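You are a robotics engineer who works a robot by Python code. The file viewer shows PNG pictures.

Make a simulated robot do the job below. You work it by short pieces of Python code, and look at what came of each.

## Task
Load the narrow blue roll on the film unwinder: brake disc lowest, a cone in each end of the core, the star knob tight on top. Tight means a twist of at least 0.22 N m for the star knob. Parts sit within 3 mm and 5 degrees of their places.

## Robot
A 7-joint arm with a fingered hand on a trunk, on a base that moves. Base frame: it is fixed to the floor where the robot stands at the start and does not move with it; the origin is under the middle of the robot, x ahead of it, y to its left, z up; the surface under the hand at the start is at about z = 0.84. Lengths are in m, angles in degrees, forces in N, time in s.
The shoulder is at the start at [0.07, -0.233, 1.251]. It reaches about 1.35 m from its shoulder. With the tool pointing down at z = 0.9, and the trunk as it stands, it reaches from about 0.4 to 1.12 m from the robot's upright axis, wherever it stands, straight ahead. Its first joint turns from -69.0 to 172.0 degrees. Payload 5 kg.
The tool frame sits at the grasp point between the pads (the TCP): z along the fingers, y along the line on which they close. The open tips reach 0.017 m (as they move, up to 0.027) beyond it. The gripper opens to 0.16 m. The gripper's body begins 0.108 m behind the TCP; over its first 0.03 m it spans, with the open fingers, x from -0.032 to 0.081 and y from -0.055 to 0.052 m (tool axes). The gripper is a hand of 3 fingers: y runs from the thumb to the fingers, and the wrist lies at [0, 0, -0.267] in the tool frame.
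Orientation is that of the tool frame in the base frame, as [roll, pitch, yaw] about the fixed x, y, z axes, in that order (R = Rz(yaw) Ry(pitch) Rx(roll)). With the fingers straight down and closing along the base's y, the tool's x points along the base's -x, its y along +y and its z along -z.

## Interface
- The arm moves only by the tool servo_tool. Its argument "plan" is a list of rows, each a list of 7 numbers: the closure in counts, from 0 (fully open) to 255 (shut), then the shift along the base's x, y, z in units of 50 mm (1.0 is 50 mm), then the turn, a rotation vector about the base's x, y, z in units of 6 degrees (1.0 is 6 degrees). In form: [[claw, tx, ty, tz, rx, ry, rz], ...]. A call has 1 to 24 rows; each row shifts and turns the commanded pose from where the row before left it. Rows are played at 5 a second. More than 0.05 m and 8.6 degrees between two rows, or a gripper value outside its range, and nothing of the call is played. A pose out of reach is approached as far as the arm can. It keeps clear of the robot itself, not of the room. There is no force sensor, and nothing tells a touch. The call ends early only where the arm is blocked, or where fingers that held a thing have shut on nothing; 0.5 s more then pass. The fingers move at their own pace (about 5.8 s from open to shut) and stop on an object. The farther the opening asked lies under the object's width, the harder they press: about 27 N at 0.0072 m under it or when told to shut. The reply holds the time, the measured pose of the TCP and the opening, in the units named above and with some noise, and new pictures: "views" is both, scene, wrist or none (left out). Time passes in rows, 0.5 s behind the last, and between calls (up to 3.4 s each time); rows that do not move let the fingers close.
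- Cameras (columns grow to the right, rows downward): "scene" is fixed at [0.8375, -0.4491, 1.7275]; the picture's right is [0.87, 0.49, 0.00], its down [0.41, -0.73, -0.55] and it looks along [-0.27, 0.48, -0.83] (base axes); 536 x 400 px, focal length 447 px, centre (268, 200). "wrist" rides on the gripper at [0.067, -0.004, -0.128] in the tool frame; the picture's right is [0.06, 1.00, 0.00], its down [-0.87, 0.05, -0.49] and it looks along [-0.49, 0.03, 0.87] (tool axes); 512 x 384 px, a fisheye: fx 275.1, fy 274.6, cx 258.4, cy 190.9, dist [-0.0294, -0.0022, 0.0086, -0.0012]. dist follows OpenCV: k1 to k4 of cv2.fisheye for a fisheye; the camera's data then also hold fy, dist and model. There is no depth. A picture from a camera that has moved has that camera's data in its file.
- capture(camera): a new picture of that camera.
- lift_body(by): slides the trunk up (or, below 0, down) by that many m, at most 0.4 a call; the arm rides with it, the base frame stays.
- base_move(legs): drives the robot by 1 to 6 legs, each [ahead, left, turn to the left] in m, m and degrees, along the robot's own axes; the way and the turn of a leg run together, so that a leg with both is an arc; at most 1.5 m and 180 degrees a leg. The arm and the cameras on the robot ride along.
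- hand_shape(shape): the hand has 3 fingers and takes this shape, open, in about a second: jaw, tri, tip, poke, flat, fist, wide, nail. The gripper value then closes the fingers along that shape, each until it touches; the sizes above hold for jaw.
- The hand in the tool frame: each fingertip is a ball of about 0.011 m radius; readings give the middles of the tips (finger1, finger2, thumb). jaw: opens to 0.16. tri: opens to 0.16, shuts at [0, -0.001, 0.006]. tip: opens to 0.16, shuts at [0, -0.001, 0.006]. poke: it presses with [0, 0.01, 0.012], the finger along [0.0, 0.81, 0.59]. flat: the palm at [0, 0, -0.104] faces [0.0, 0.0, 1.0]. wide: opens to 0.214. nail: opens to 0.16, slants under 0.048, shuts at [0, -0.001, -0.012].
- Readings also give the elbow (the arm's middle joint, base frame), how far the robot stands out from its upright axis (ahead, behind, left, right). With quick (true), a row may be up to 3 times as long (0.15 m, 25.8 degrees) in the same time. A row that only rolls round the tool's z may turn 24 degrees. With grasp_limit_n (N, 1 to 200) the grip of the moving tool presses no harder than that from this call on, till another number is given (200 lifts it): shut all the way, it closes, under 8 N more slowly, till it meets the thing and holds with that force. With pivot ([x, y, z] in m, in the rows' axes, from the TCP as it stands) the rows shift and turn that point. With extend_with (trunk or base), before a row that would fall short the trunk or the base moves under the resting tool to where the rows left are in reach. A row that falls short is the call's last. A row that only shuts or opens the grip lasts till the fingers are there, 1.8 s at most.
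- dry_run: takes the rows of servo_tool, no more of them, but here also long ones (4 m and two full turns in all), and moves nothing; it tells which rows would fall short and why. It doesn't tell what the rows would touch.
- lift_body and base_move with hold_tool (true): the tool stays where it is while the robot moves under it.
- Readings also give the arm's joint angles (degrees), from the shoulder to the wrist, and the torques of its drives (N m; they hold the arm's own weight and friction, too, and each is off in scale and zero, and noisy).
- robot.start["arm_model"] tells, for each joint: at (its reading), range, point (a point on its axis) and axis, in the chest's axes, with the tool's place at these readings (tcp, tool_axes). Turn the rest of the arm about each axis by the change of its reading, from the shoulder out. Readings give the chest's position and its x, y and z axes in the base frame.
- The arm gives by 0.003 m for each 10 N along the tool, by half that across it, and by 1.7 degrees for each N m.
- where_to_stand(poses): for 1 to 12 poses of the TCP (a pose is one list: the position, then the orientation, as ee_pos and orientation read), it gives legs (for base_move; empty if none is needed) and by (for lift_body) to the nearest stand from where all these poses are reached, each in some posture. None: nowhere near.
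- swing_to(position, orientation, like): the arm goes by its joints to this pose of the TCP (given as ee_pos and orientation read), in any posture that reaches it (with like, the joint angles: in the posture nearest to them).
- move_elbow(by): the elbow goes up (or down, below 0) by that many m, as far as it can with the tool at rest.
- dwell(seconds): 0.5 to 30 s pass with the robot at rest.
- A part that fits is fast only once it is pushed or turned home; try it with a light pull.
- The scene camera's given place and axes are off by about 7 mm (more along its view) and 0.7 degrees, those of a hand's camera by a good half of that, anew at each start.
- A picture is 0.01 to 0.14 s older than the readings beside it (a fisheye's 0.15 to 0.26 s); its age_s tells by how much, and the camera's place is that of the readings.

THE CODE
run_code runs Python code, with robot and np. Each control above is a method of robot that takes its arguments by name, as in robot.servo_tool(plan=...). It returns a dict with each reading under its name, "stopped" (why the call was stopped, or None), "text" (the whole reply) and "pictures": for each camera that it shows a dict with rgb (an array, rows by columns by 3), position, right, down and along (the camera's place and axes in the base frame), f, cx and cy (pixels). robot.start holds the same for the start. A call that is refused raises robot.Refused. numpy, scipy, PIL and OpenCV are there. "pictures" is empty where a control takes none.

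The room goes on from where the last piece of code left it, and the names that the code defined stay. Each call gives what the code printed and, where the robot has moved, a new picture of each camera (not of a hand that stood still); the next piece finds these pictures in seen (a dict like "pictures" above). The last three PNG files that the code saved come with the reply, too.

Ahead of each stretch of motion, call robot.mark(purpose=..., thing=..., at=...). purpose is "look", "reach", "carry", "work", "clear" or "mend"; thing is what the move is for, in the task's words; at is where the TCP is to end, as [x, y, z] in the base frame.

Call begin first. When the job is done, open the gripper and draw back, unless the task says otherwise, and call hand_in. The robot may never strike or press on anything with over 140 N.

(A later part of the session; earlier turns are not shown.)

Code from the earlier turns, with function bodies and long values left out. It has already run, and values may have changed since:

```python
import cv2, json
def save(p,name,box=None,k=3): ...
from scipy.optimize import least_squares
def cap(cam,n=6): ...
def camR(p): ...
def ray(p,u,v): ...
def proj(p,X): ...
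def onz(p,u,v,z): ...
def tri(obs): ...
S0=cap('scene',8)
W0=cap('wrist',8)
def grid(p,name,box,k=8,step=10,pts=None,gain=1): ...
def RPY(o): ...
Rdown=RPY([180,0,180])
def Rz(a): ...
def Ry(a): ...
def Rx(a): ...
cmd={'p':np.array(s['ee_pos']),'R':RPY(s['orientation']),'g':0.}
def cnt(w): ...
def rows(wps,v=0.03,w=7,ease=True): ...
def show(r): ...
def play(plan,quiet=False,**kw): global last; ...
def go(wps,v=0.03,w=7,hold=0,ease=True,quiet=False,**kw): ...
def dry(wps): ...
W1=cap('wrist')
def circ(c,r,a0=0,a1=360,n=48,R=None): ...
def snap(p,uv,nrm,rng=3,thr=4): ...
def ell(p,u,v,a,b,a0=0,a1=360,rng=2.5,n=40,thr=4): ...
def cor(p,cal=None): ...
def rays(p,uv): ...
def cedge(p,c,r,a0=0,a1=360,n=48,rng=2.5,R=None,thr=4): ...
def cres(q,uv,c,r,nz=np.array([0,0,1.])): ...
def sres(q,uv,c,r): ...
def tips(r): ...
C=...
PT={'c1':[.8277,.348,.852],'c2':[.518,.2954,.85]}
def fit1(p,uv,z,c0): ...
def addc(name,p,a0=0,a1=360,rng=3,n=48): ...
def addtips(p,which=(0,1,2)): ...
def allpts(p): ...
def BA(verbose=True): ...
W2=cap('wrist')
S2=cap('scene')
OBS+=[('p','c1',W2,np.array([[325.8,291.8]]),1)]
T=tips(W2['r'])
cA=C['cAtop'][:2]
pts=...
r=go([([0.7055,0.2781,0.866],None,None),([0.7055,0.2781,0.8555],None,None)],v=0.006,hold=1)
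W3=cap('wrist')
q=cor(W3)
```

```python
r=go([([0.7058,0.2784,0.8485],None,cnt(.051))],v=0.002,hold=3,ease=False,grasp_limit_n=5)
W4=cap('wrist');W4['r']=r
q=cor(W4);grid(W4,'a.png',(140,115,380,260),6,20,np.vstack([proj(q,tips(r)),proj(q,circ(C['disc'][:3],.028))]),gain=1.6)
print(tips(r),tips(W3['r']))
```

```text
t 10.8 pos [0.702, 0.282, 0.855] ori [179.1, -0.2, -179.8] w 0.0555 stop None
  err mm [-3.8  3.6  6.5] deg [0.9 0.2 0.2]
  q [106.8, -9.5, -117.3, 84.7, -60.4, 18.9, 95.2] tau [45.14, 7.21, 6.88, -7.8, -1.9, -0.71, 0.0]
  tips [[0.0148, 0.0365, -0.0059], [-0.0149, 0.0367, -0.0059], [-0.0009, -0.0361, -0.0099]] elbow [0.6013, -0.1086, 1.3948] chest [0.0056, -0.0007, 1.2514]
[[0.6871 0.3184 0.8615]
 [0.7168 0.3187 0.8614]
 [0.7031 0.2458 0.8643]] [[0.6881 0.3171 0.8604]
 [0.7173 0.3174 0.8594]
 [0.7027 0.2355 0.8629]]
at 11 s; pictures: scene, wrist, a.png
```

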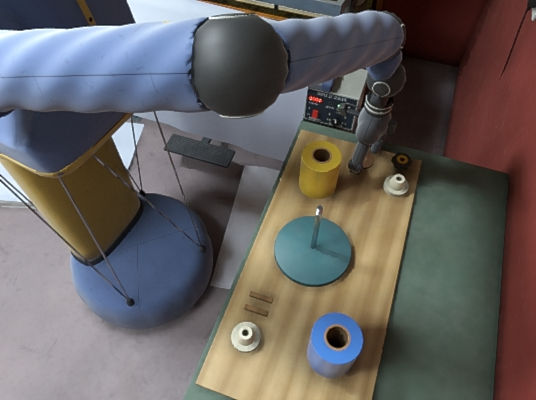

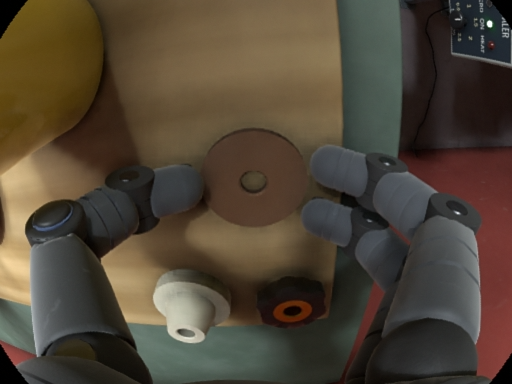

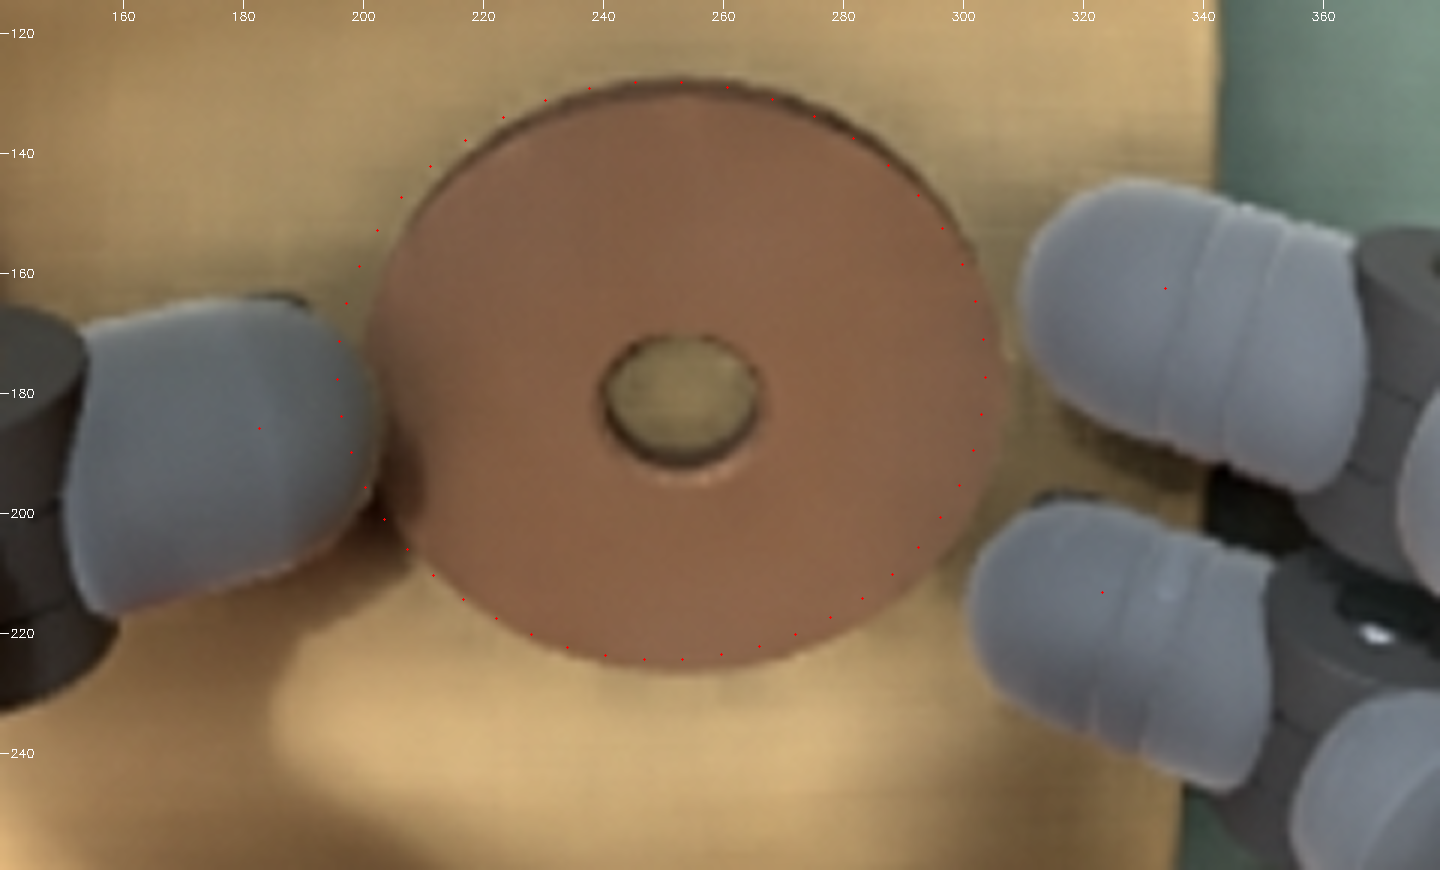

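```python
r=go([([0.7058,0.2784,0.8495],None,cnt(.035))],v=0.002,hold=5,ease=False,grasp_limit_n=9)
W4=cap('wrist');W4['r']=r
q=cor(W4);grid(W4,'a.png',(140,115,380,260),6,20,np.vstack([proj(q,tips(r)),proj(q,circ(C['disc'][:3],.028))]),gain=1.6)
print(tips(r))
```

```text
t 12.5 pos [0.7032, 0.2782, 0.8517] ori [179.7, -0.2, -180.0] w 0.0452 stop None
  err mm [-2.6 -0.2  2.2] deg [ 0.3  0.2 -0. ]
  q [106.8, -9.8, -117.5, 84.5, -60.8, 19.0, 95.4] tau [49.63, 5.67, 10.62, -6.22, -0.89, -0.03, -0.17]
  tips [[0.0156, 0.0353, -0.0082], [-0.0149, 0.0345, -0.008], [-0.0011, -0.0332, -0.012]] elbow [0.5995, -0.1037, 1.3915] chest [0.007, -0.0002, 1.2502]
[[0.6876 0.3135 0.8601]
 [0.7181 0.3127 0.8598]
 [0.7043 0.2449 0.8635]]
at 12 s; pictures: scene, wrist, a.png
```

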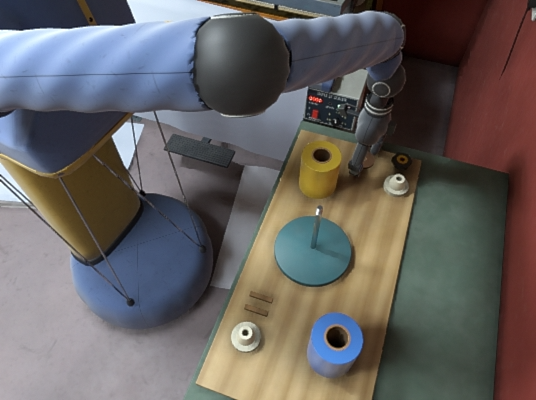

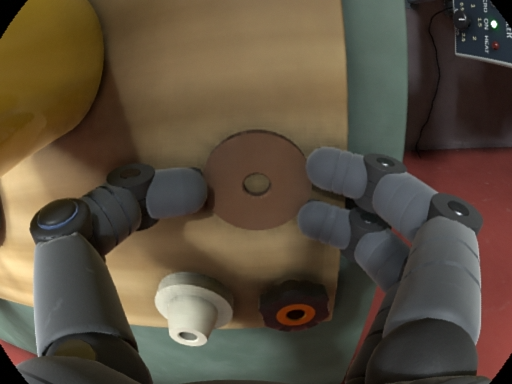

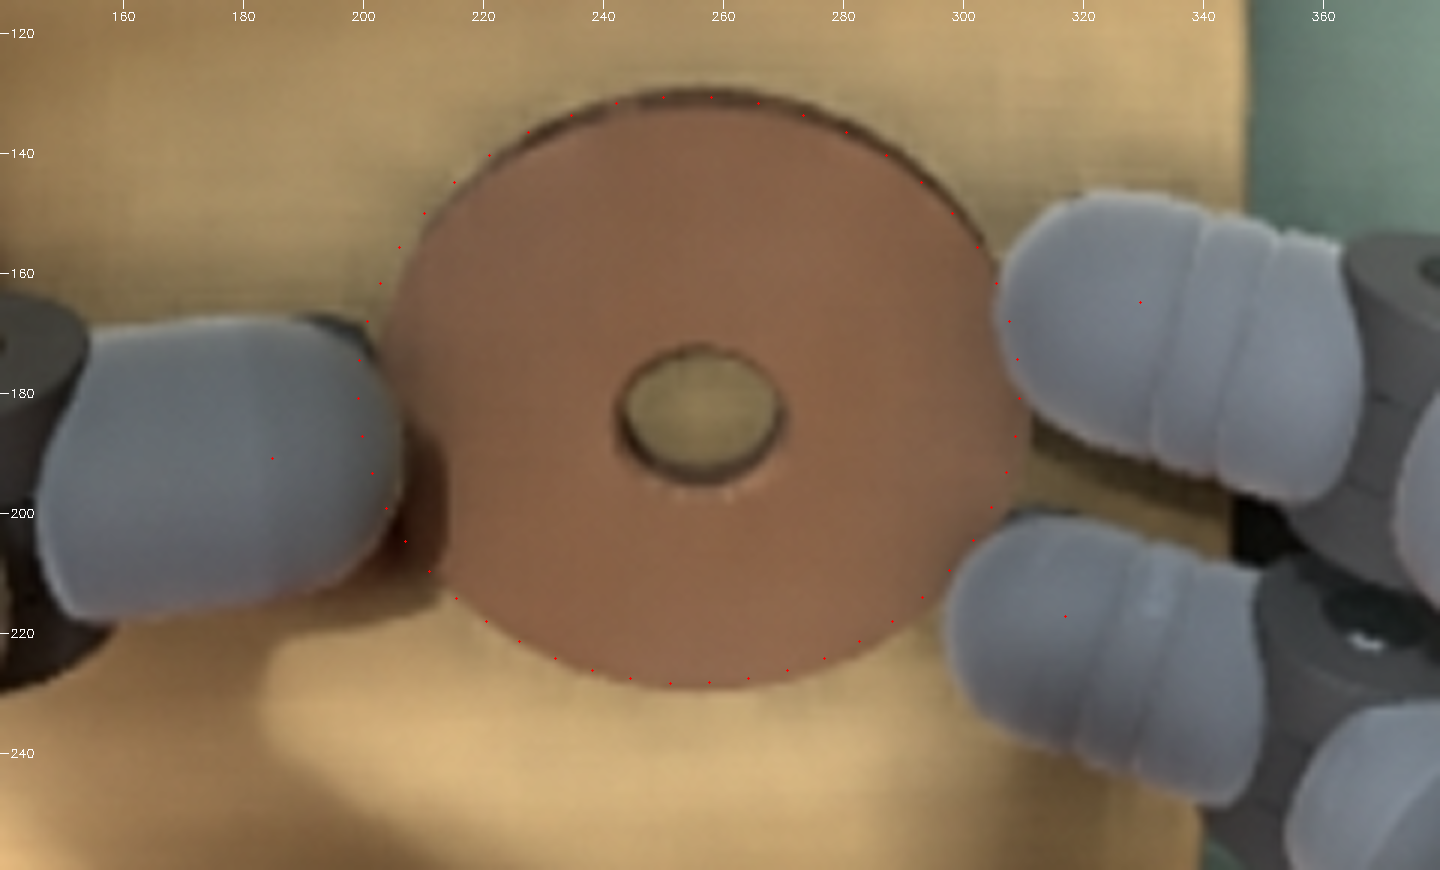

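```python
robot.mark(purpose='carry',thing='brake disc',at=[0.705,-0.014,0.94])
r=go([([0.7058,0.2784,0.885],None,None)],v=0.007,hold=1)
W5=cap('wrist');W5['r']=r
q=cor(W5);grid(W5,'a.png',(140,115,380,260),6,20,np.vstack([proj(q,tips(r))]),gain=1.6)
```

```text
t 14.4 pos [0.7033, 0.2793, 0.8865] ori [179.9, -0.1, 180.0] w 0.0447 stop None
  err mm [-2.5  0.9  1.5] deg [ 0.1  0.1 -0. ]
  q [109.3, -9.4, -116.3, 85.2, -61.9, 21.1, 95.5] tau [51.68, 6.34, 13.98, -8.73, 0.04, -0.14, -0.27]
  tips [[0.0141, 0.0336, -0.011], [-0.0152, 0.0338, -0.0105], [-0.0003, -0.033, -0.0126]] elbow [0.5915, -0.1068, 1.418] chest [0.0072, -0.0002, 1.2497]
at 14 s; pictures: scene, wrist, a.png
```

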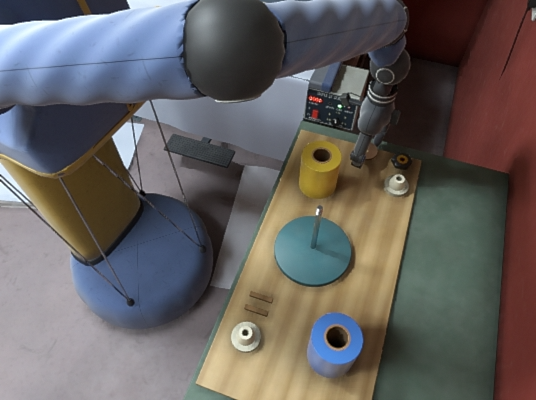

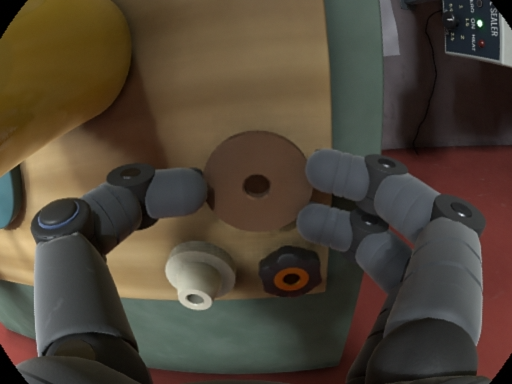

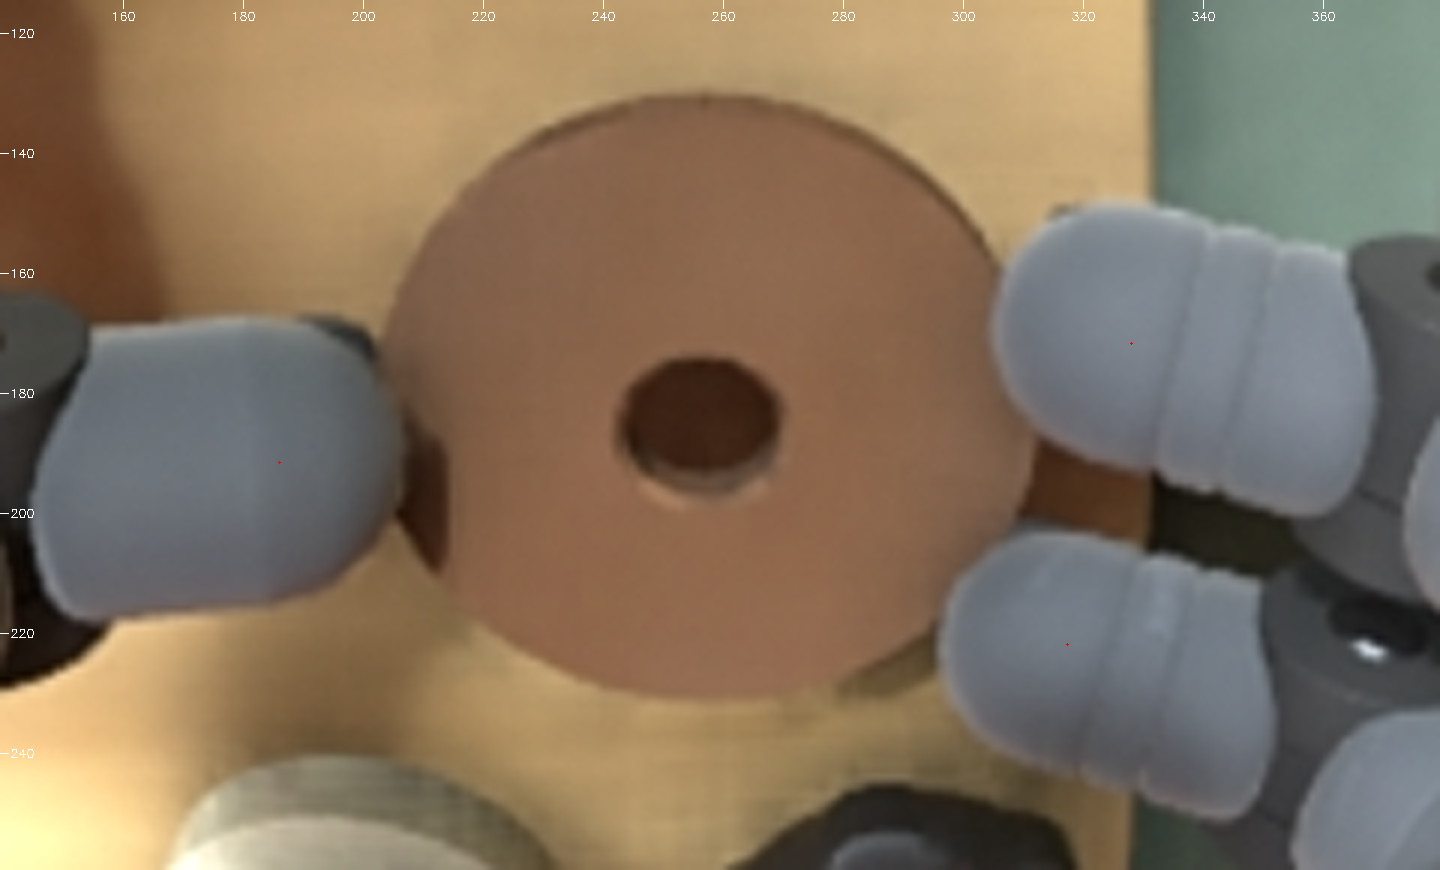

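```python
r=go([([0.712,0.265,0.97],None,None),([0.728,0.20,1.035],None,None),([0.738,0.12,1.055],None,None),([0.738,0.06,1.055],None,None)],v=0.025,hold=1)
W6=cap('wrist');W6['r']=r;S6=cap('scene');S6['r']=r
grid(W6,'a.png',(60,20,340,250),5,20,None,gain=1.2)
```

```text
t 18.0 pos [0.7351, 0.058, 1.0561] ori [179.9, -0.1, 180.0] w 0.0446 stop None
  err mm [-2.9 -2.   1.1] deg [ 0.1  0.1 -0. ]
  q [122.8, 12.1, -115.6, 99.8, -66.7, 28.3, 86.3] tau [48.61, -0.39, 14.21, -10.68, -0.05, -0.15, -0.2]
  tips [[0.0154, 0.0353, -0.0102], [-0.0147, 0.0349, -0.0101], [-0.0003, -0.033, -0.0126]] elbow [0.5485, -0.3161, 1.5401] chest [0.0054, -0.0017, 1.2507]
at 18 s; pictures: scene, wrist, a.png
```

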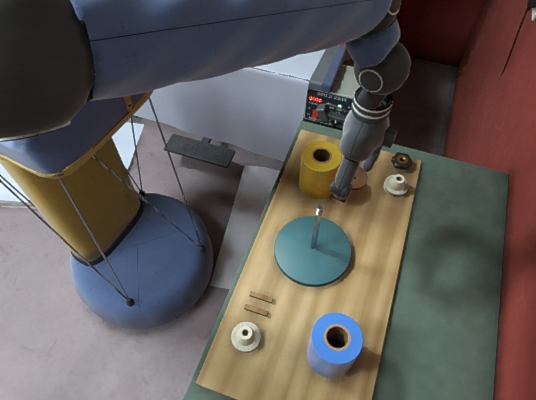

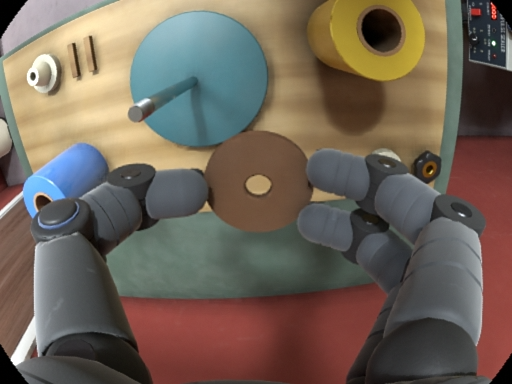

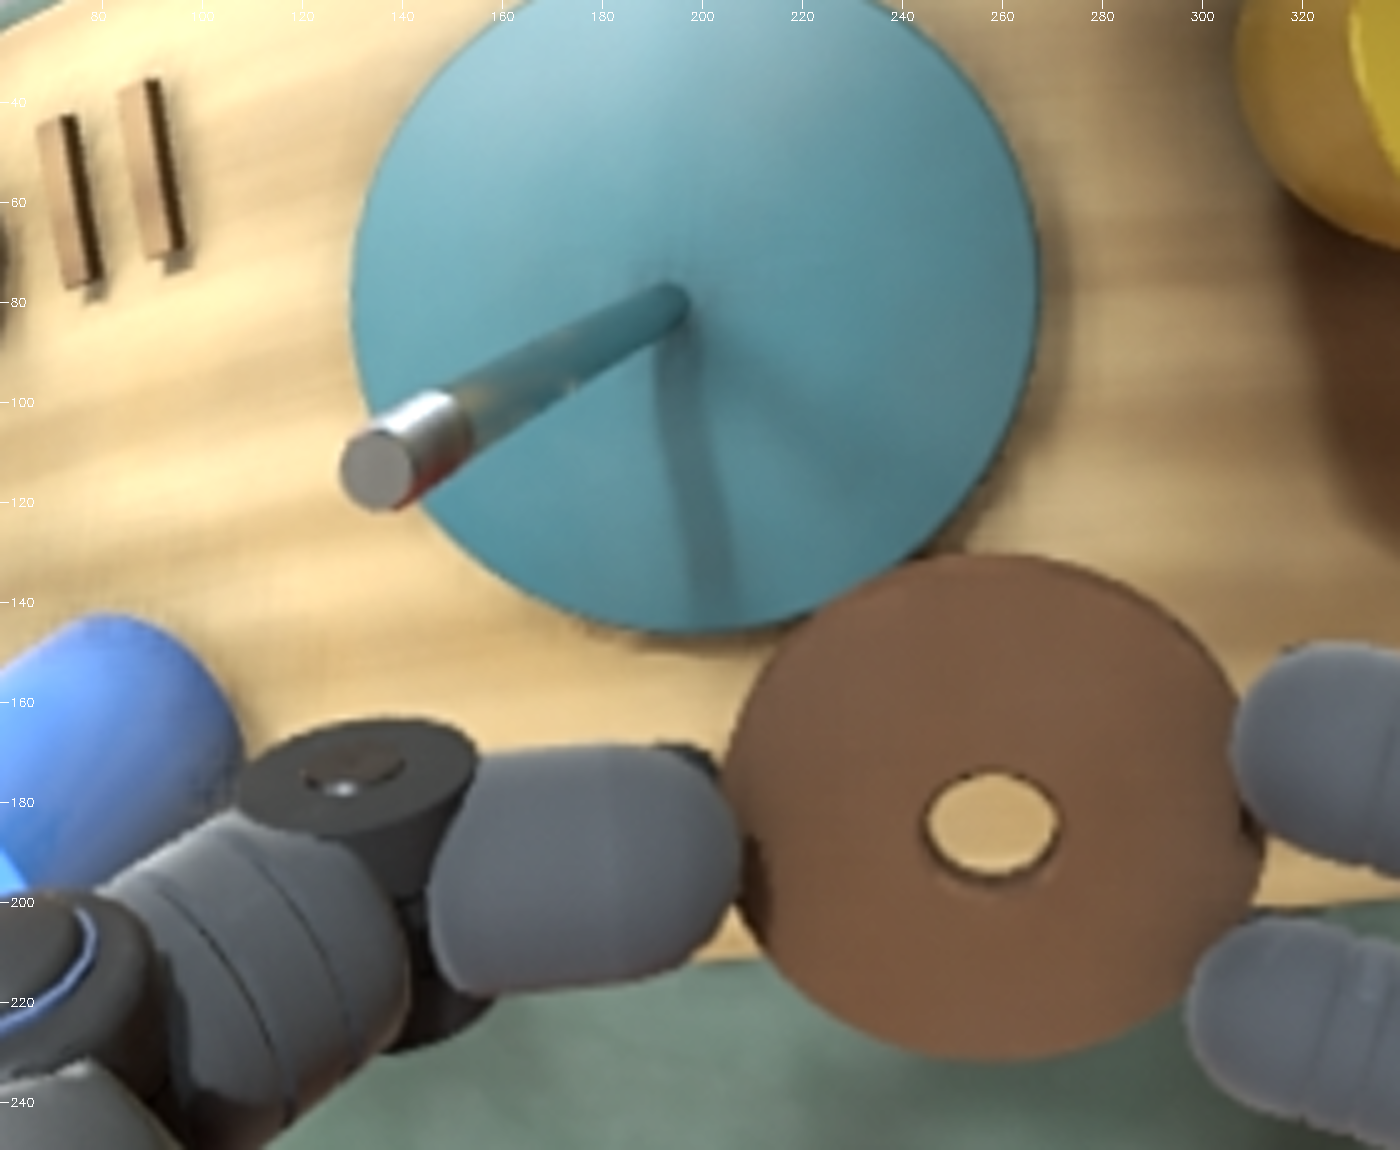

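```python
X,e=tri([(cor(W6),135.1,113.4),(cor(S0),319.4,207.3),(cor(W0),11.3,193)]);print(X,e)
assert X[2]<1.034
r=go([([0.738,-0.008,1.044],None,None)],v=0.02,hold=1)
W7=cap('wrist');W7['r']=r;S7=cap('scene');S7['r']=r
grid(W7,'a.png',(190,60,330,240),7,10,None,gain=1.2)
grid(W6,'b.png',(120,65,210,130),12,10,None,gain=1.0)
```

```text
[ 0.7061 -0.0141  1.0289] [0.0008 0.0002 0.0008]
t 19.7 pos [0.7352, -0.0088, 1.0456] ori [179.9, -0.1, 180.0] w 0.0446 stop None
  err mm [-2.8 -0.8  1.6] deg [ 0.1  0.1 -0. ]
  q [123.3, 18.0, -117.8, 103.8, -66.5, 26.6, 83.5] tau [49.06, -1.35, 12.78, -9.42, -0.28, -0.19, -0.09]
  tips [[0.0154, 0.0353, -0.0102], [-0.0147, 0.0349, -0.0101], [-0.0003, -0.033, -0.0126]] elbow [0.5337, -0.374, 1.5348] chest [0.0062, -0.0033, 1.2494]
at 20 s; pictures: scene, wrist, a.png, b.png
```

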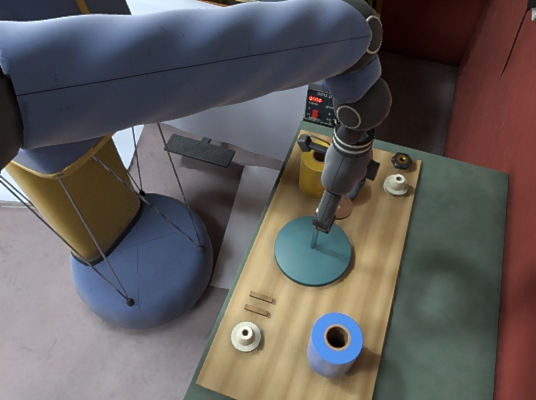

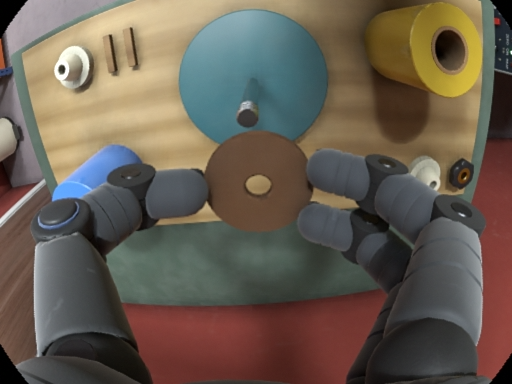

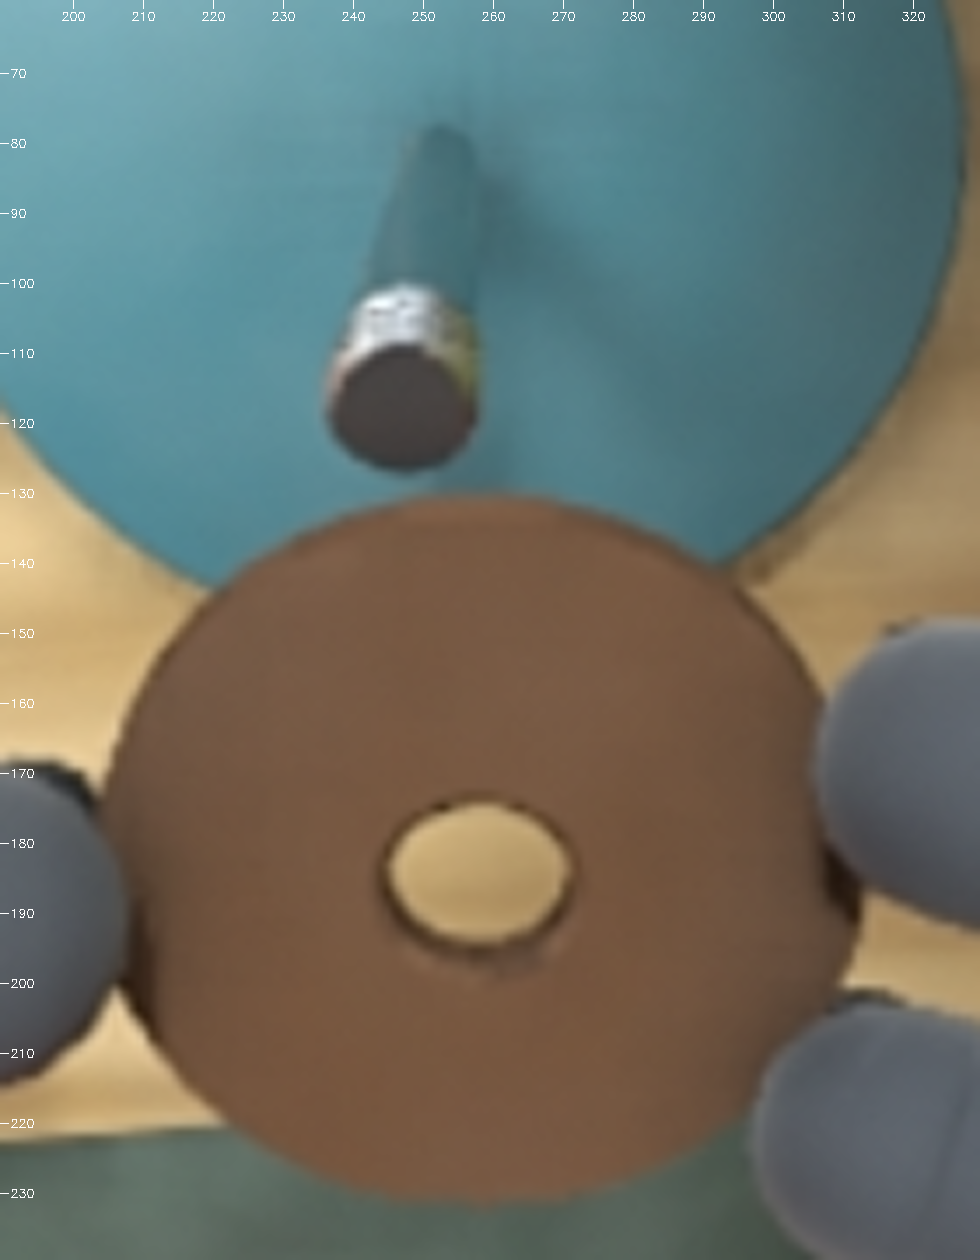

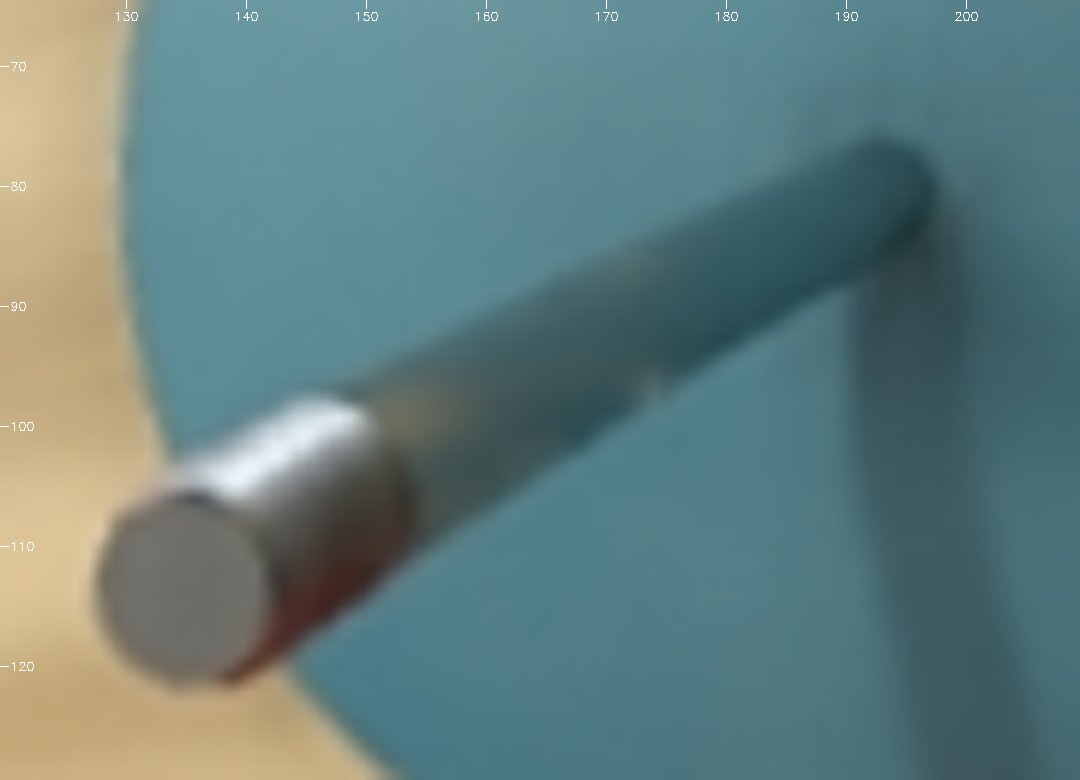

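```python
C['sp']=[.7061,-.0141,1.029,.0056]
addc('sp',W6,rng=2.5);addc('sp',W7,rng=2.5)
addc('plate',W6,60,360);addc('plate',W7,40,320)
for p in (W6,W7): addc('yelin',p)
OBS+=[('m','sp',S0,np.array([[319.4,207.3]]),.5),('m','sp',W0,np.array([[11.3,193]]),.5)]
C['cBtop']=[.677,-.243,.8855,.013]
BA()
grid(W7,'a.png',(40,15,150,100),12,10,None);grid(W6,'b.png',(15,25,110,105),12,10,None)
grid(W7,'c.png',(170,0,340,160),6,10,allpts(W7))
```

```text
sp 33 [ 0.7071 -0.0143  0.0052] 0.44
sp 34 [ 0.7057 -0.0146  0.0052] 0.5
plate 38 [ 0.7056 -0.0136  0.0839] 0.4
plate 41 [ 0.7045 -0.0142  0.0846] 0.3
yelin 48 [0.6358 0.156  0.0189] 0.18
yelin 48 [0.6338 0.1562 0.019 ] 0.16
w [1.612  0.4738 2.531 ] [-0.0201  0.2569 -0.2259] sd [0.4046 0.3428 0.5359] [0.0889 0.0867 0.084 ]
s [  6.2368   2.5073 -17.3766] [ 0.1036 -0.2916  0.0789] tipr [0.0105 0.0113] cost 96.76783638264784
disc [0.7033 0.2785 0.8544 0.0283] sd [0.4511 0.3491 1.122  0.2088]
cAtop [0.805  0.2407 0.8853 0.0131] sd [0.629  0.3301 0.8442 0.2132]
ring [0.7904 0.3124 0.8717 0.0131] sd [0.5986 0.3565 0.8836 0.1911]
yel [0.6351 0.1556 0.9592 0.0449] sd [0.3173 0.4282 0.6829 0.2213]
yelin [0.635  0.1559 0.9613 0.0189] sd [0.2993 0.4103 0.6306 0.1387]
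plate [ 0.7051 -0.0139  0.8622  0.0843] sd [0.5843 0.5323 1.0797 0.3467]
sp [ 0.7062 -0.0143  1.0293  0.0052] sd [0.4813 0.4247 0.8827 0.1334]
c1 [0.8317 0.3531 0.8497] sd [1.1619 0.6712 1.379 ]
c2 [0.5192 0.2977 0.8479] sd [0.7862 0.8214 2.4533]
[('c', 'disc', 6.2), ('c', 'ring', 4.1), ('c', 'yelin', 2.4), ('c', 'yel', 10.6), ('c', 'disc', 14.3), ('c', 'ring', 3.3), ('c', 'yelin', 7.5), ('c', 'yel', 5.9), ('c', 'disc', 4.0), ('c', 'yelin', 3.3), ('c', 'yel', 7.6), ('c', 'cAtop', 5.6), ('c', 'plate', 2.9), ('c', 'plate', 5.6), ('p', 'c1', 0.0), ('p', 'c1', 0.2), ('p', 'c1', 0.2), ('p', 'c2', 0.0), ('p', 'c2', 0.0), ('t', 0, 4.7), ('t', 1, 9.7), ('t', 2, 3.2), ('t', 0, 1.4), ('t', 1, 3.6), ('t', 2, 1.5), ('m', 'ring', 0.2), ('m', 'cAtop', 0.9), ('m', 'cAtop', 4.0), ('c', 'disc', 6.3), ('c', 'ring', 3.1), ('c', 'cAtop', 3.5), ('p', 'c1', 0.1), ('c', 'sp', 5.3), ('c', 'sp', 11.2), ('c', 'plate', 13.1), ('c', 'plate', 6.3), ('c', 'yelin', 4.8), ('c', 'yelin', 4.2), ('m', 'sp', 0.0), ('m', 'sp', 2.8)]
at 20 s; pictures: a.png, b.png, c.png
```

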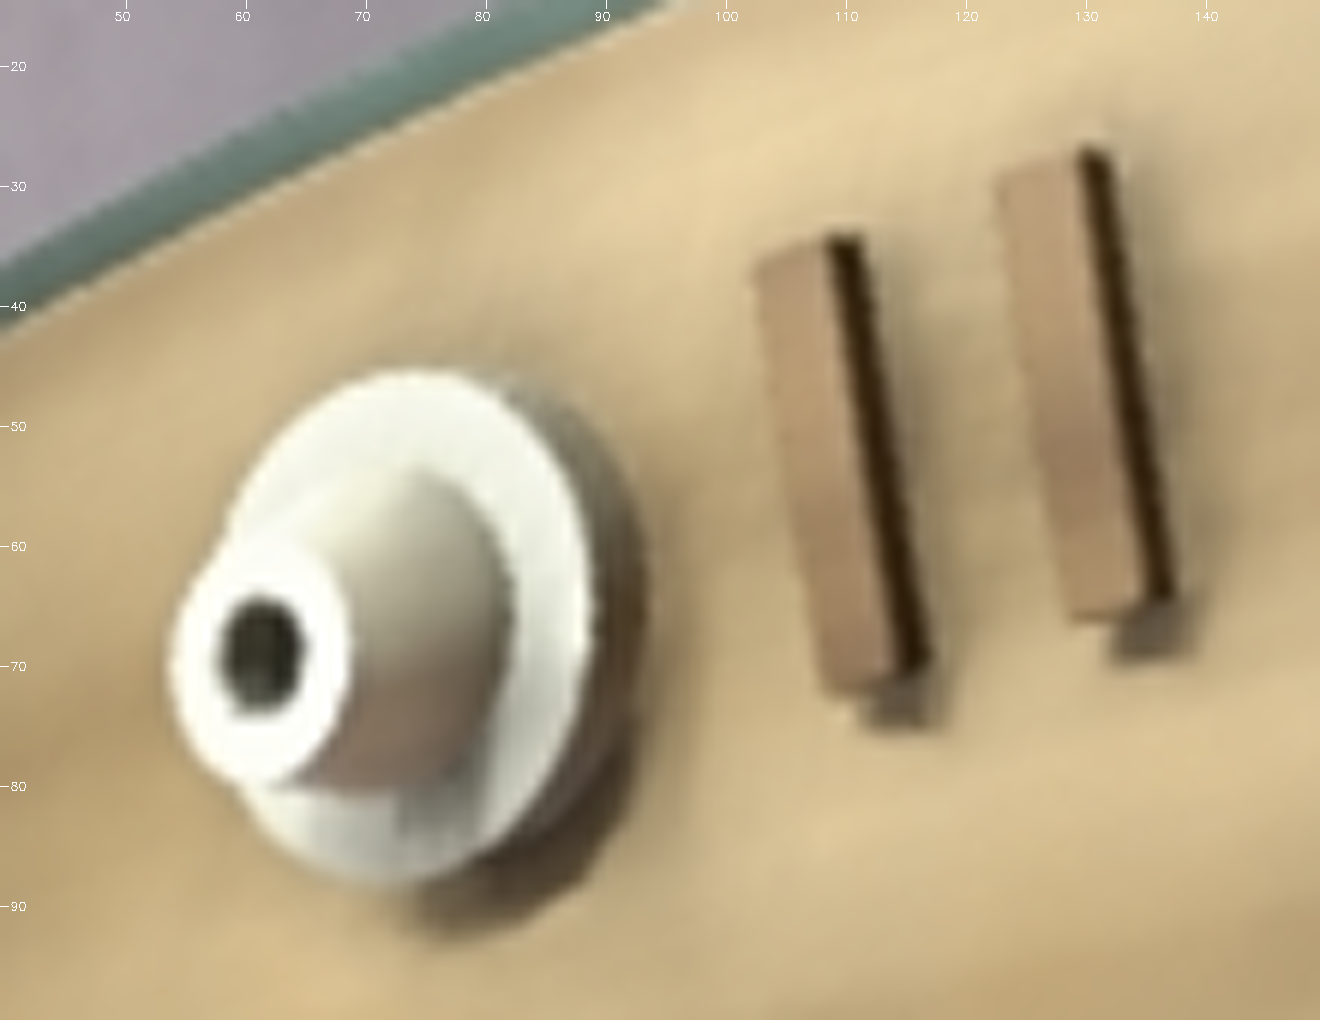

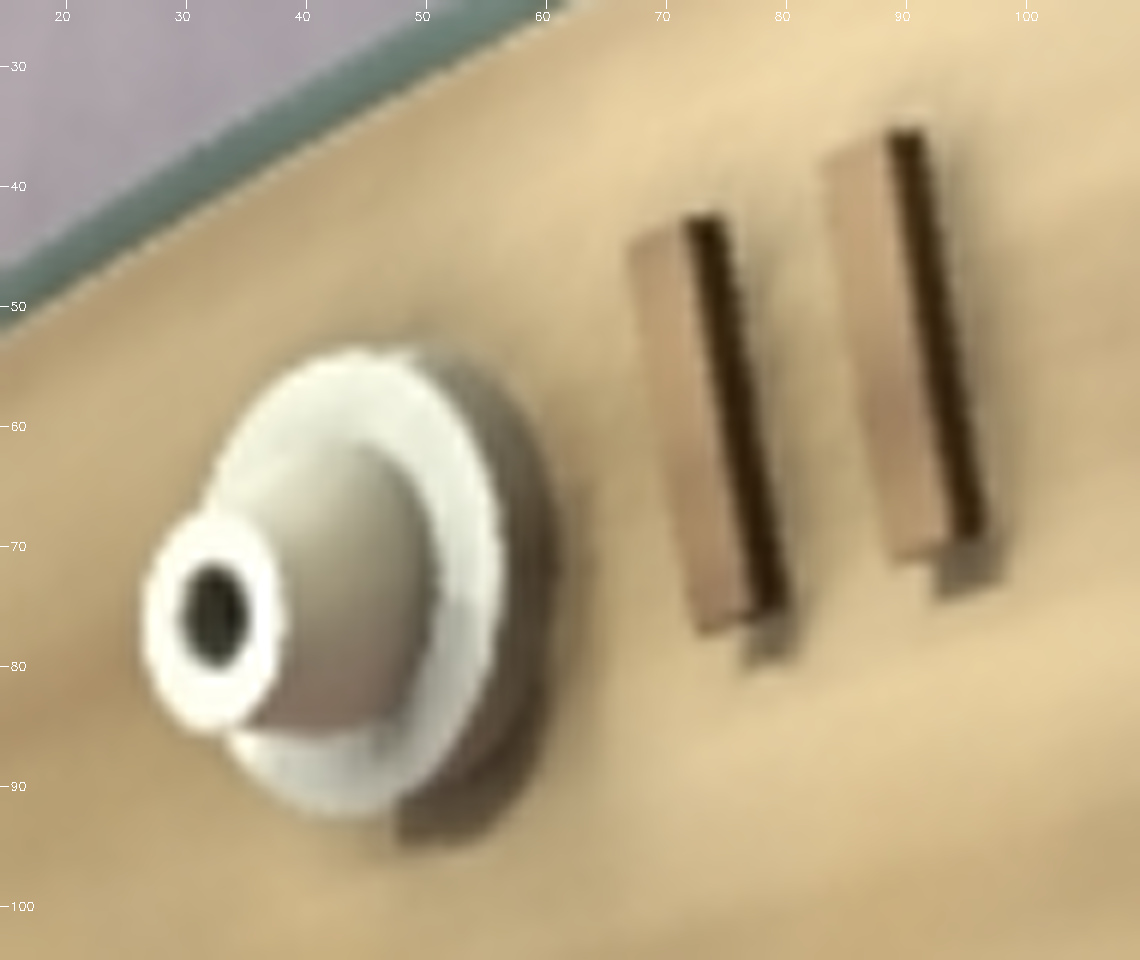

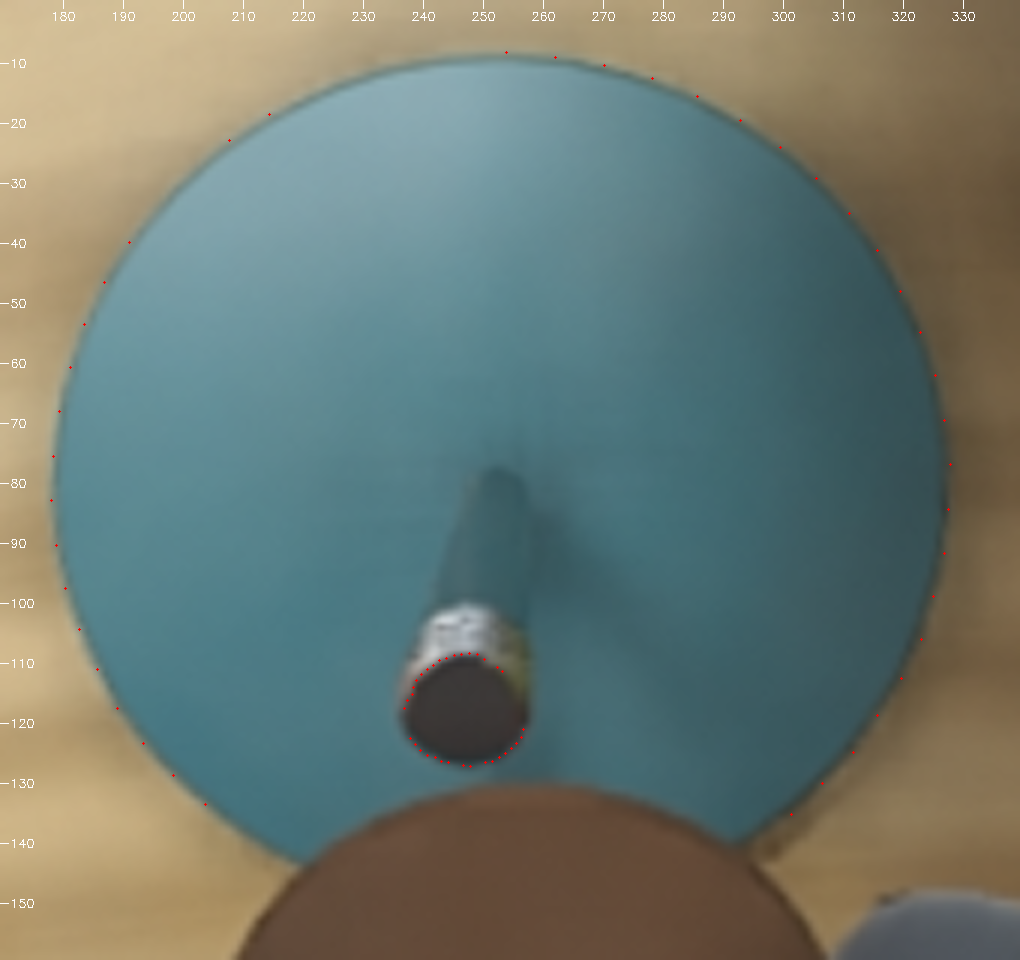

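```python
def toolcam(p):
    q=cor(p);r=p['r'];R=RPY(r['orientation']).inv();o=dict(q)
    o['position']=R.apply(q['position']-np.array(r['ee_pos']))
    for k in('right','down','along'):o[k]=R.apply(q[k])
    return o
tc=toolcam(W7);print(tc['position'],toolcam(W6)['position'],toolcam(W2)['position'])
uv=ell(W7,258,184,13,10);print(cv2.fitEllipse(uv.astype(np.float32)))
def tedge(p,tc,c,r,a0,a1,n=24,rng=3,R=None):
    uv=proj(tc,circ(c,r,a0,a1,n,R));uv2=proj(tc,circ(c,r,a0+.5,a1+.5,n,R));t=uv2-uv;t/=np.linalg.norm(t,axis=1)[:,None]
    return snap(p,uv,np.c_[t[:,1],-t[:,0]],rng)
c0=onz(tc,258,184,-.002);print(c0)
e1=tedge(W7,tc,c0+[0,0,.002],.028,-75,55);e2=tedge(W7,tc,c0-[0,0,.002],.028,135,240)
for t in(.003,.004,.005):
    o=least_squares(lambda x:np.r_[cres(tc,e1,x+[0,0,t/2],.028),cres(tc,e2,x-[0,0,t/2],.028)],c0,x_scale=.001);print(t,o.x,o.fun.std(),proj(tc,o.x))
OBS+=[('m','cBtop',W7,np.array([[61.3,69.1]]),1),('m','cBtop',W6,np.array([[32.5,75.8]]),1),('m','cBtop',S0,np.array([[244.7,332.1]]),1)]
PT.update({'r1':[.635,-.155,.855],'r2':[.683,-.147,.855],'r3':[.64,-.195,.855],'r4':[.688,-.187,.855]})
for n,a,b,c in [('r1',(129.2,26.8),(88.6,35.4),(250.3,290.3)),('r2',(134.8,64.8),(93.6,70),(272.5,297.2)),('r3',(102.3,36.8),(67,44.8),(244,307.3)),('r4',(108.2,72.6),(73,77.7),(266,314.8))]:
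    OBS+=[('p',n,W7,np.array([a]),1),('p',n,W6,np.array([b]),1),('p',n,S0,np.array([c]),1)]
BA(False)
q=cor(W7)
for u in [(122.3,29.8),(128.5,66.3),(108.4,34.3),(114,71.3)]: print(onz(q,*u,.855))
for u in [(131.8,27),(137.5,64.3),(111.3,34.2),(117,70)]: print(onz(q,*u,.85))
```

```text
[ 0.0659 -0.0026 -0.1254] [ 0.0652 -0.0015 -0.124 ] [ 0.0659 -0.0009 -0.1259]
((257.9083557128906, 184.227783203125), (19.11307144165039, 24.64749526977539), 90.02194213867188)
[ 0.0003  0.002  -0.002 ]
0.003 [ 0.0011  0.002  -0.0047] 0.3491025337514212 [[258.2119 185.2581]]
0.004 [ 0.0007  0.002  -0.0038] 0.26922068164895496 [[258.1464 185.0109]]
0.005 [ 0.0004  0.002  -0.0029] 0.21293139349203322 [[258.0821 184.7661]]
code9:28: RuntimeWarning: invalid value encountered in sqrt
  sd=np.sqrt(np.diag(np.linalg.pinv(o.jac.T@o.jac)));_,sc,sp,_=un(sd)
w [1.6236 0.4861 2.5212] [-0.0167  0.2512 -0.2329] sd [0.4081 0.3432 0.5351] [0.0888 0.0876 0.0834]
s [  6.6144   2.8726 -17.7228] [ 0.117  -0.3137  0.0496] tipr [0.0105 0.0113] cost 99.69409859973356
disc [0.7032 0.2785 0.8545 0.0283] sd [0.441  0.3486 1.0829 0.2057]
cAtop [0.8049 0.2407 0.8853 0.0131] sd [0.6157 0.331  0.8275 0.213 ]
ring [0.7904 0.3124 0.8717 0.0131] sd [0.5847 0.3561 0.8627 0.1907]
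yel [0.6351 0.1555 0.9592 0.0449] sd [0.3184 0.4282 0.6849 0.2211]
yelin [0.635  0.1559 0.9613 0.0189] sd [0.3006 0.4122 0.6338 0.1386]
plate [ 0.7051 -0.0139  0.8623  0.0843] sd [0.5798 0.53   1.0722 0.3402]
sp [ 0.7062 -0.0143  1.0295  0.0052] sd [0.4772 0.4208 0.8739 0.133 ]
cBtop [ 0.6764 -0.2509  0.8834 -0.029 ] sd [0.8488 1.1904 1.4867    nan]
c1 [0.8316 0.3531 0.8497] sd [1.1373 0.6658 1.3467]
c2 [0.5192 0.2976 0.8479] sd [0.787  0.8188 2.4535]
r1 [ 0.6361 -0.1636  0.8566] sd [0.854  1.0962 1.909 ]
r2 [ 0.6847 -0.1546  0.8587] sd [0.8293 1.0532 1.8625]
r3 [ 0.6433 -0.2018  0.857 ] sd [0.9008 1.2121 1.8584]
r4 [ 0.6912 -0.1933  0.8572] sd [0.8799 1.1909 1.887 ]
[ 0.6375 -0.1749  0.855 ]
[ 0.6852 -0.1659  0.855 ]
[ 0.6406 -0.195   0.855 ]
[ 0.6898 -0.187   0.855 ]
[ 0.6351 -0.1642  0.85  ]
[ 0.6839 -0.1557  0.85  ]
[ 0.6406 -0.1935  0.85  ]
[ 0.6888 -0.1852  0.85  ]
at 20 s; pictures: none, as the robot has not moved
```

```python
for i in range(5):
    rr=robot.capture(camera='wrist');p=rr['pictures']['wrist'];p=dict(p,rgb=p['rgb'].astype(float))
    uv=ell(p,247,117.7,10,9);print(p['position'],p['along'],p['age_s'],cv2.fitEllipse(uv.astype(np.float32))[0],list(rr.keys()))
print(seen['wrist']['position'],W7['position'])
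for W in (W0,W1,W2,W3,W5,W6,W7):
    r=W['r'];R=RPY(r['orientation']).inv();print(R.apply(W['position']-np.array(r['ee_pos'])),R.apply(W['along']),R.apply(W['right']))
```

```text
[ 0.668  -0.0133  1.1731] [ 0.4891  0.0324 -0.8716] 0.24 (247.31375122070312, 117.99529266357422) ['stopped', 'text', 'taken', 'pictures']
[ 0.668  -0.0133  1.1731] [ 0.4891  0.0324 -0.8716] 0.24 (247.32200622558594, 118.0121841430664) ['stopped', 'text', 'taken', 'pictures']
[ 0.668  -0.0133  1.1731] [ 0.4891  0.0324 -0.8716] 0.24 (247.1682586669922, 118.07610321044922) ['stopped', 'text', 'taken', 'pictures']
[ 0.668  -0.0133  1.1731] [ 0.4891  0.0324 -0.8716] 0.24 (247.15599060058594, 118.08267974853516) ['stopped', 'text', 'taken', 'pictures']
[ 0.668  -0.0133  1.1731] [ 0.4891  0.0324 -0.8716] 0.24 (247.17359924316406, 118.07839965820312) ['stopped', 'text', 'taken', 'pictures']
[ 0.668  -0.0133  1.1731] [ 0.668  -0.0133  1.1731]
[ 0.0672 -0.0045 -0.1281] [-0.4908  0.0323  0.8705] [ 0.063   0.9981 -0.0013]
[ 0.0666 -0.0043 -0.1265] [-0.4878  0.0328  0.8723] [ 0.0646  0.998  -0.0012]
[ 0.0674 -0.0026 -0.1279] [-0.4875  0.032   0.8725] [ 0.0641  0.998  -0.0008]
[ 0.066  -0.0024 -0.1272] [-0.4898  0.0307  0.8713] [ 0.062   0.9981 -0.0004]
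[ 0.0672 -0.0047 -0.1267] [-0.4902  0.0317  0.871 ] [ 0.0628  0.9981 -0.0009]
[ 0.0667 -0.0032 -0.126 ] [-0.491   0.032   0.8706] [ 0.062   0.998  -0.0017]
[ 0.0674 -0.0043 -0.1274] [-0.4906  0.0309  0.8708] [ 0.0621  0.9981 -0.0004]
at 20 s; pictures: none, as the robot has not moved
```

```python
p0=cmd['p'].copy()
r=go([(p0+[-.025,-.0068,-.008],None,None),(p0+[-.0289,-.0078,-.0135],None,None)],v=0.012,hold=1,views='wrist')
print(r['pictures']['wrist']['position'])
W8=cap('wrist');W8['r']=r;print(W8['position'])
q=cor(W8);uv=cedge(W8,C['plate'][:3],C['plate'][3],110,250);print(fit1(W8,uv,C['plate'][2],C['plate']))
grid(W8,'a.png',(225,160,290,210),16,10,proj(q,circ(C['sp'][:3],.0052)),gain=1.5)
print('hole',q['position']+rays(q,[258,184.3])[0]*np.linalg.norm(np.array([.0006,.002,-.003])-tc['position']))
```

```text
t 21.1 pos [0.7069, -0.0164, 1.0323] ori [179.9, -0.1, 180.0] w 0.0446 stop None
  err mm [-2.2 -0.6  1.8] deg [ 0.1  0.1 -0. ]
  q [123.2, 19.6, -117.6, 108.5, -65.6, 24.6, 86.6] tau [46.71, -2.12, 12.32, -8.72, 0.15, -0.14, -0.09]
  tips [[0.0154, 0.0353, -0.0102], [-0.0147, 0.0349, -0.0101], [-0.0003, -0.033, -0.0126]] elbow [0.5297, -0.3907, 1.5353] chest [0.0061, -0.0033, 1.2497]
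[ 0.6405 -0.0209  1.1606]
[ 0.6405 -0.0209  1.1606]
[ 0.7069 -0.0137  0.0856]
hole [ 0.7071 -0.0146  1.0361]
at 21 s; pictures: scene, wrist, a.png
```

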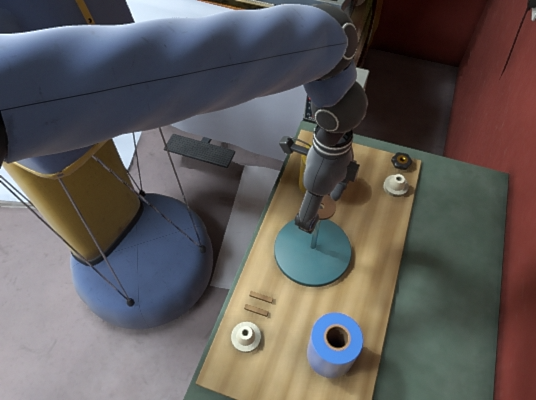

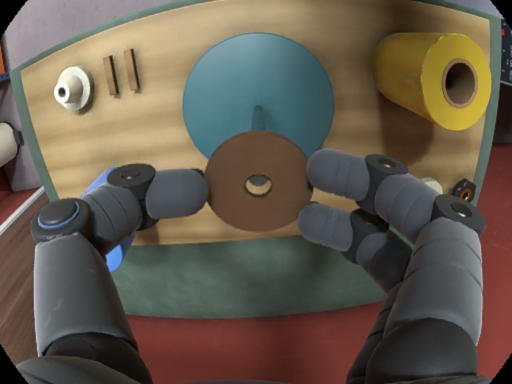

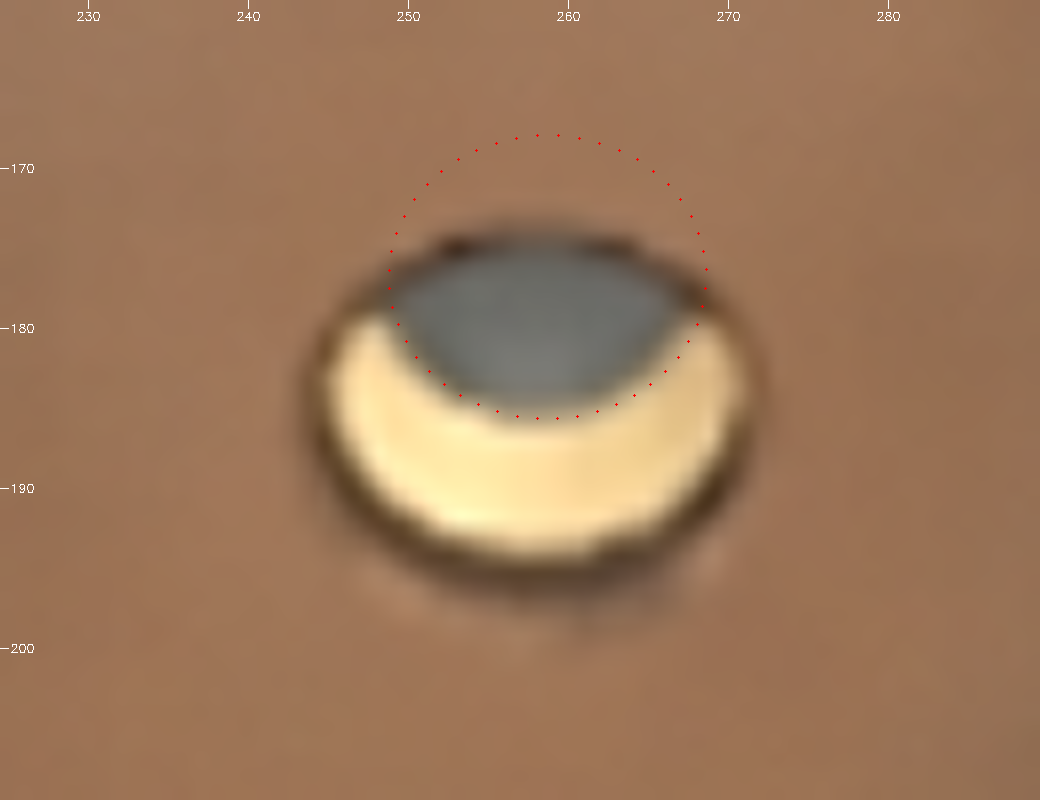

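```python
p0=cmd['p'].copy()
r=go([(p0+[-.0008,0,-.002],None,None),(p0+[-.0008,0,-.012],None,None)],v=0.003,hold=0)
W8=cap('wrist');W8['r']=r;q=cor(W8)
grid(W8,'a.png',(190,120,330,240),8,10,proj(q,circ(C['sp'][:3],.0052)),gain=1.5)
print('hole',q['position']+rays(q,[258,184.3])[0]*np.linalg.norm(np.array([.0006,.002,-.003])-tc['position']),cmd['p'])
```

```text
t 22.7 pos [0.7061, -0.0166, 1.0202] ori [179.9, -0.1, 180.0] w 0.0446 stop None
  err mm [-2.2 -0.8  1.7] deg [ 0.1  0.1 -0. ]
  q [122.2, 19.5, -117.7, 108.6, -65.3, 23.5, 86.8] tau [48.03, -1.9, 13.48, -9.54, -0.08, -0.47, -0.08]
  tips [[0.0154, 0.0353, -0.0102], [-0.0147, 0.0349, -0.0101], [-0.0003, -0.033, -0.0126]] elbow [0.5365, -0.3903, 1.5248] chest [0.006, -0.0034, 1.2497]
hole [ 0.7061 -0.0143  1.0215] [ 0.7083 -0.0158  1.0185]
at 23 s; pictures: scene, wrist, a.png
```

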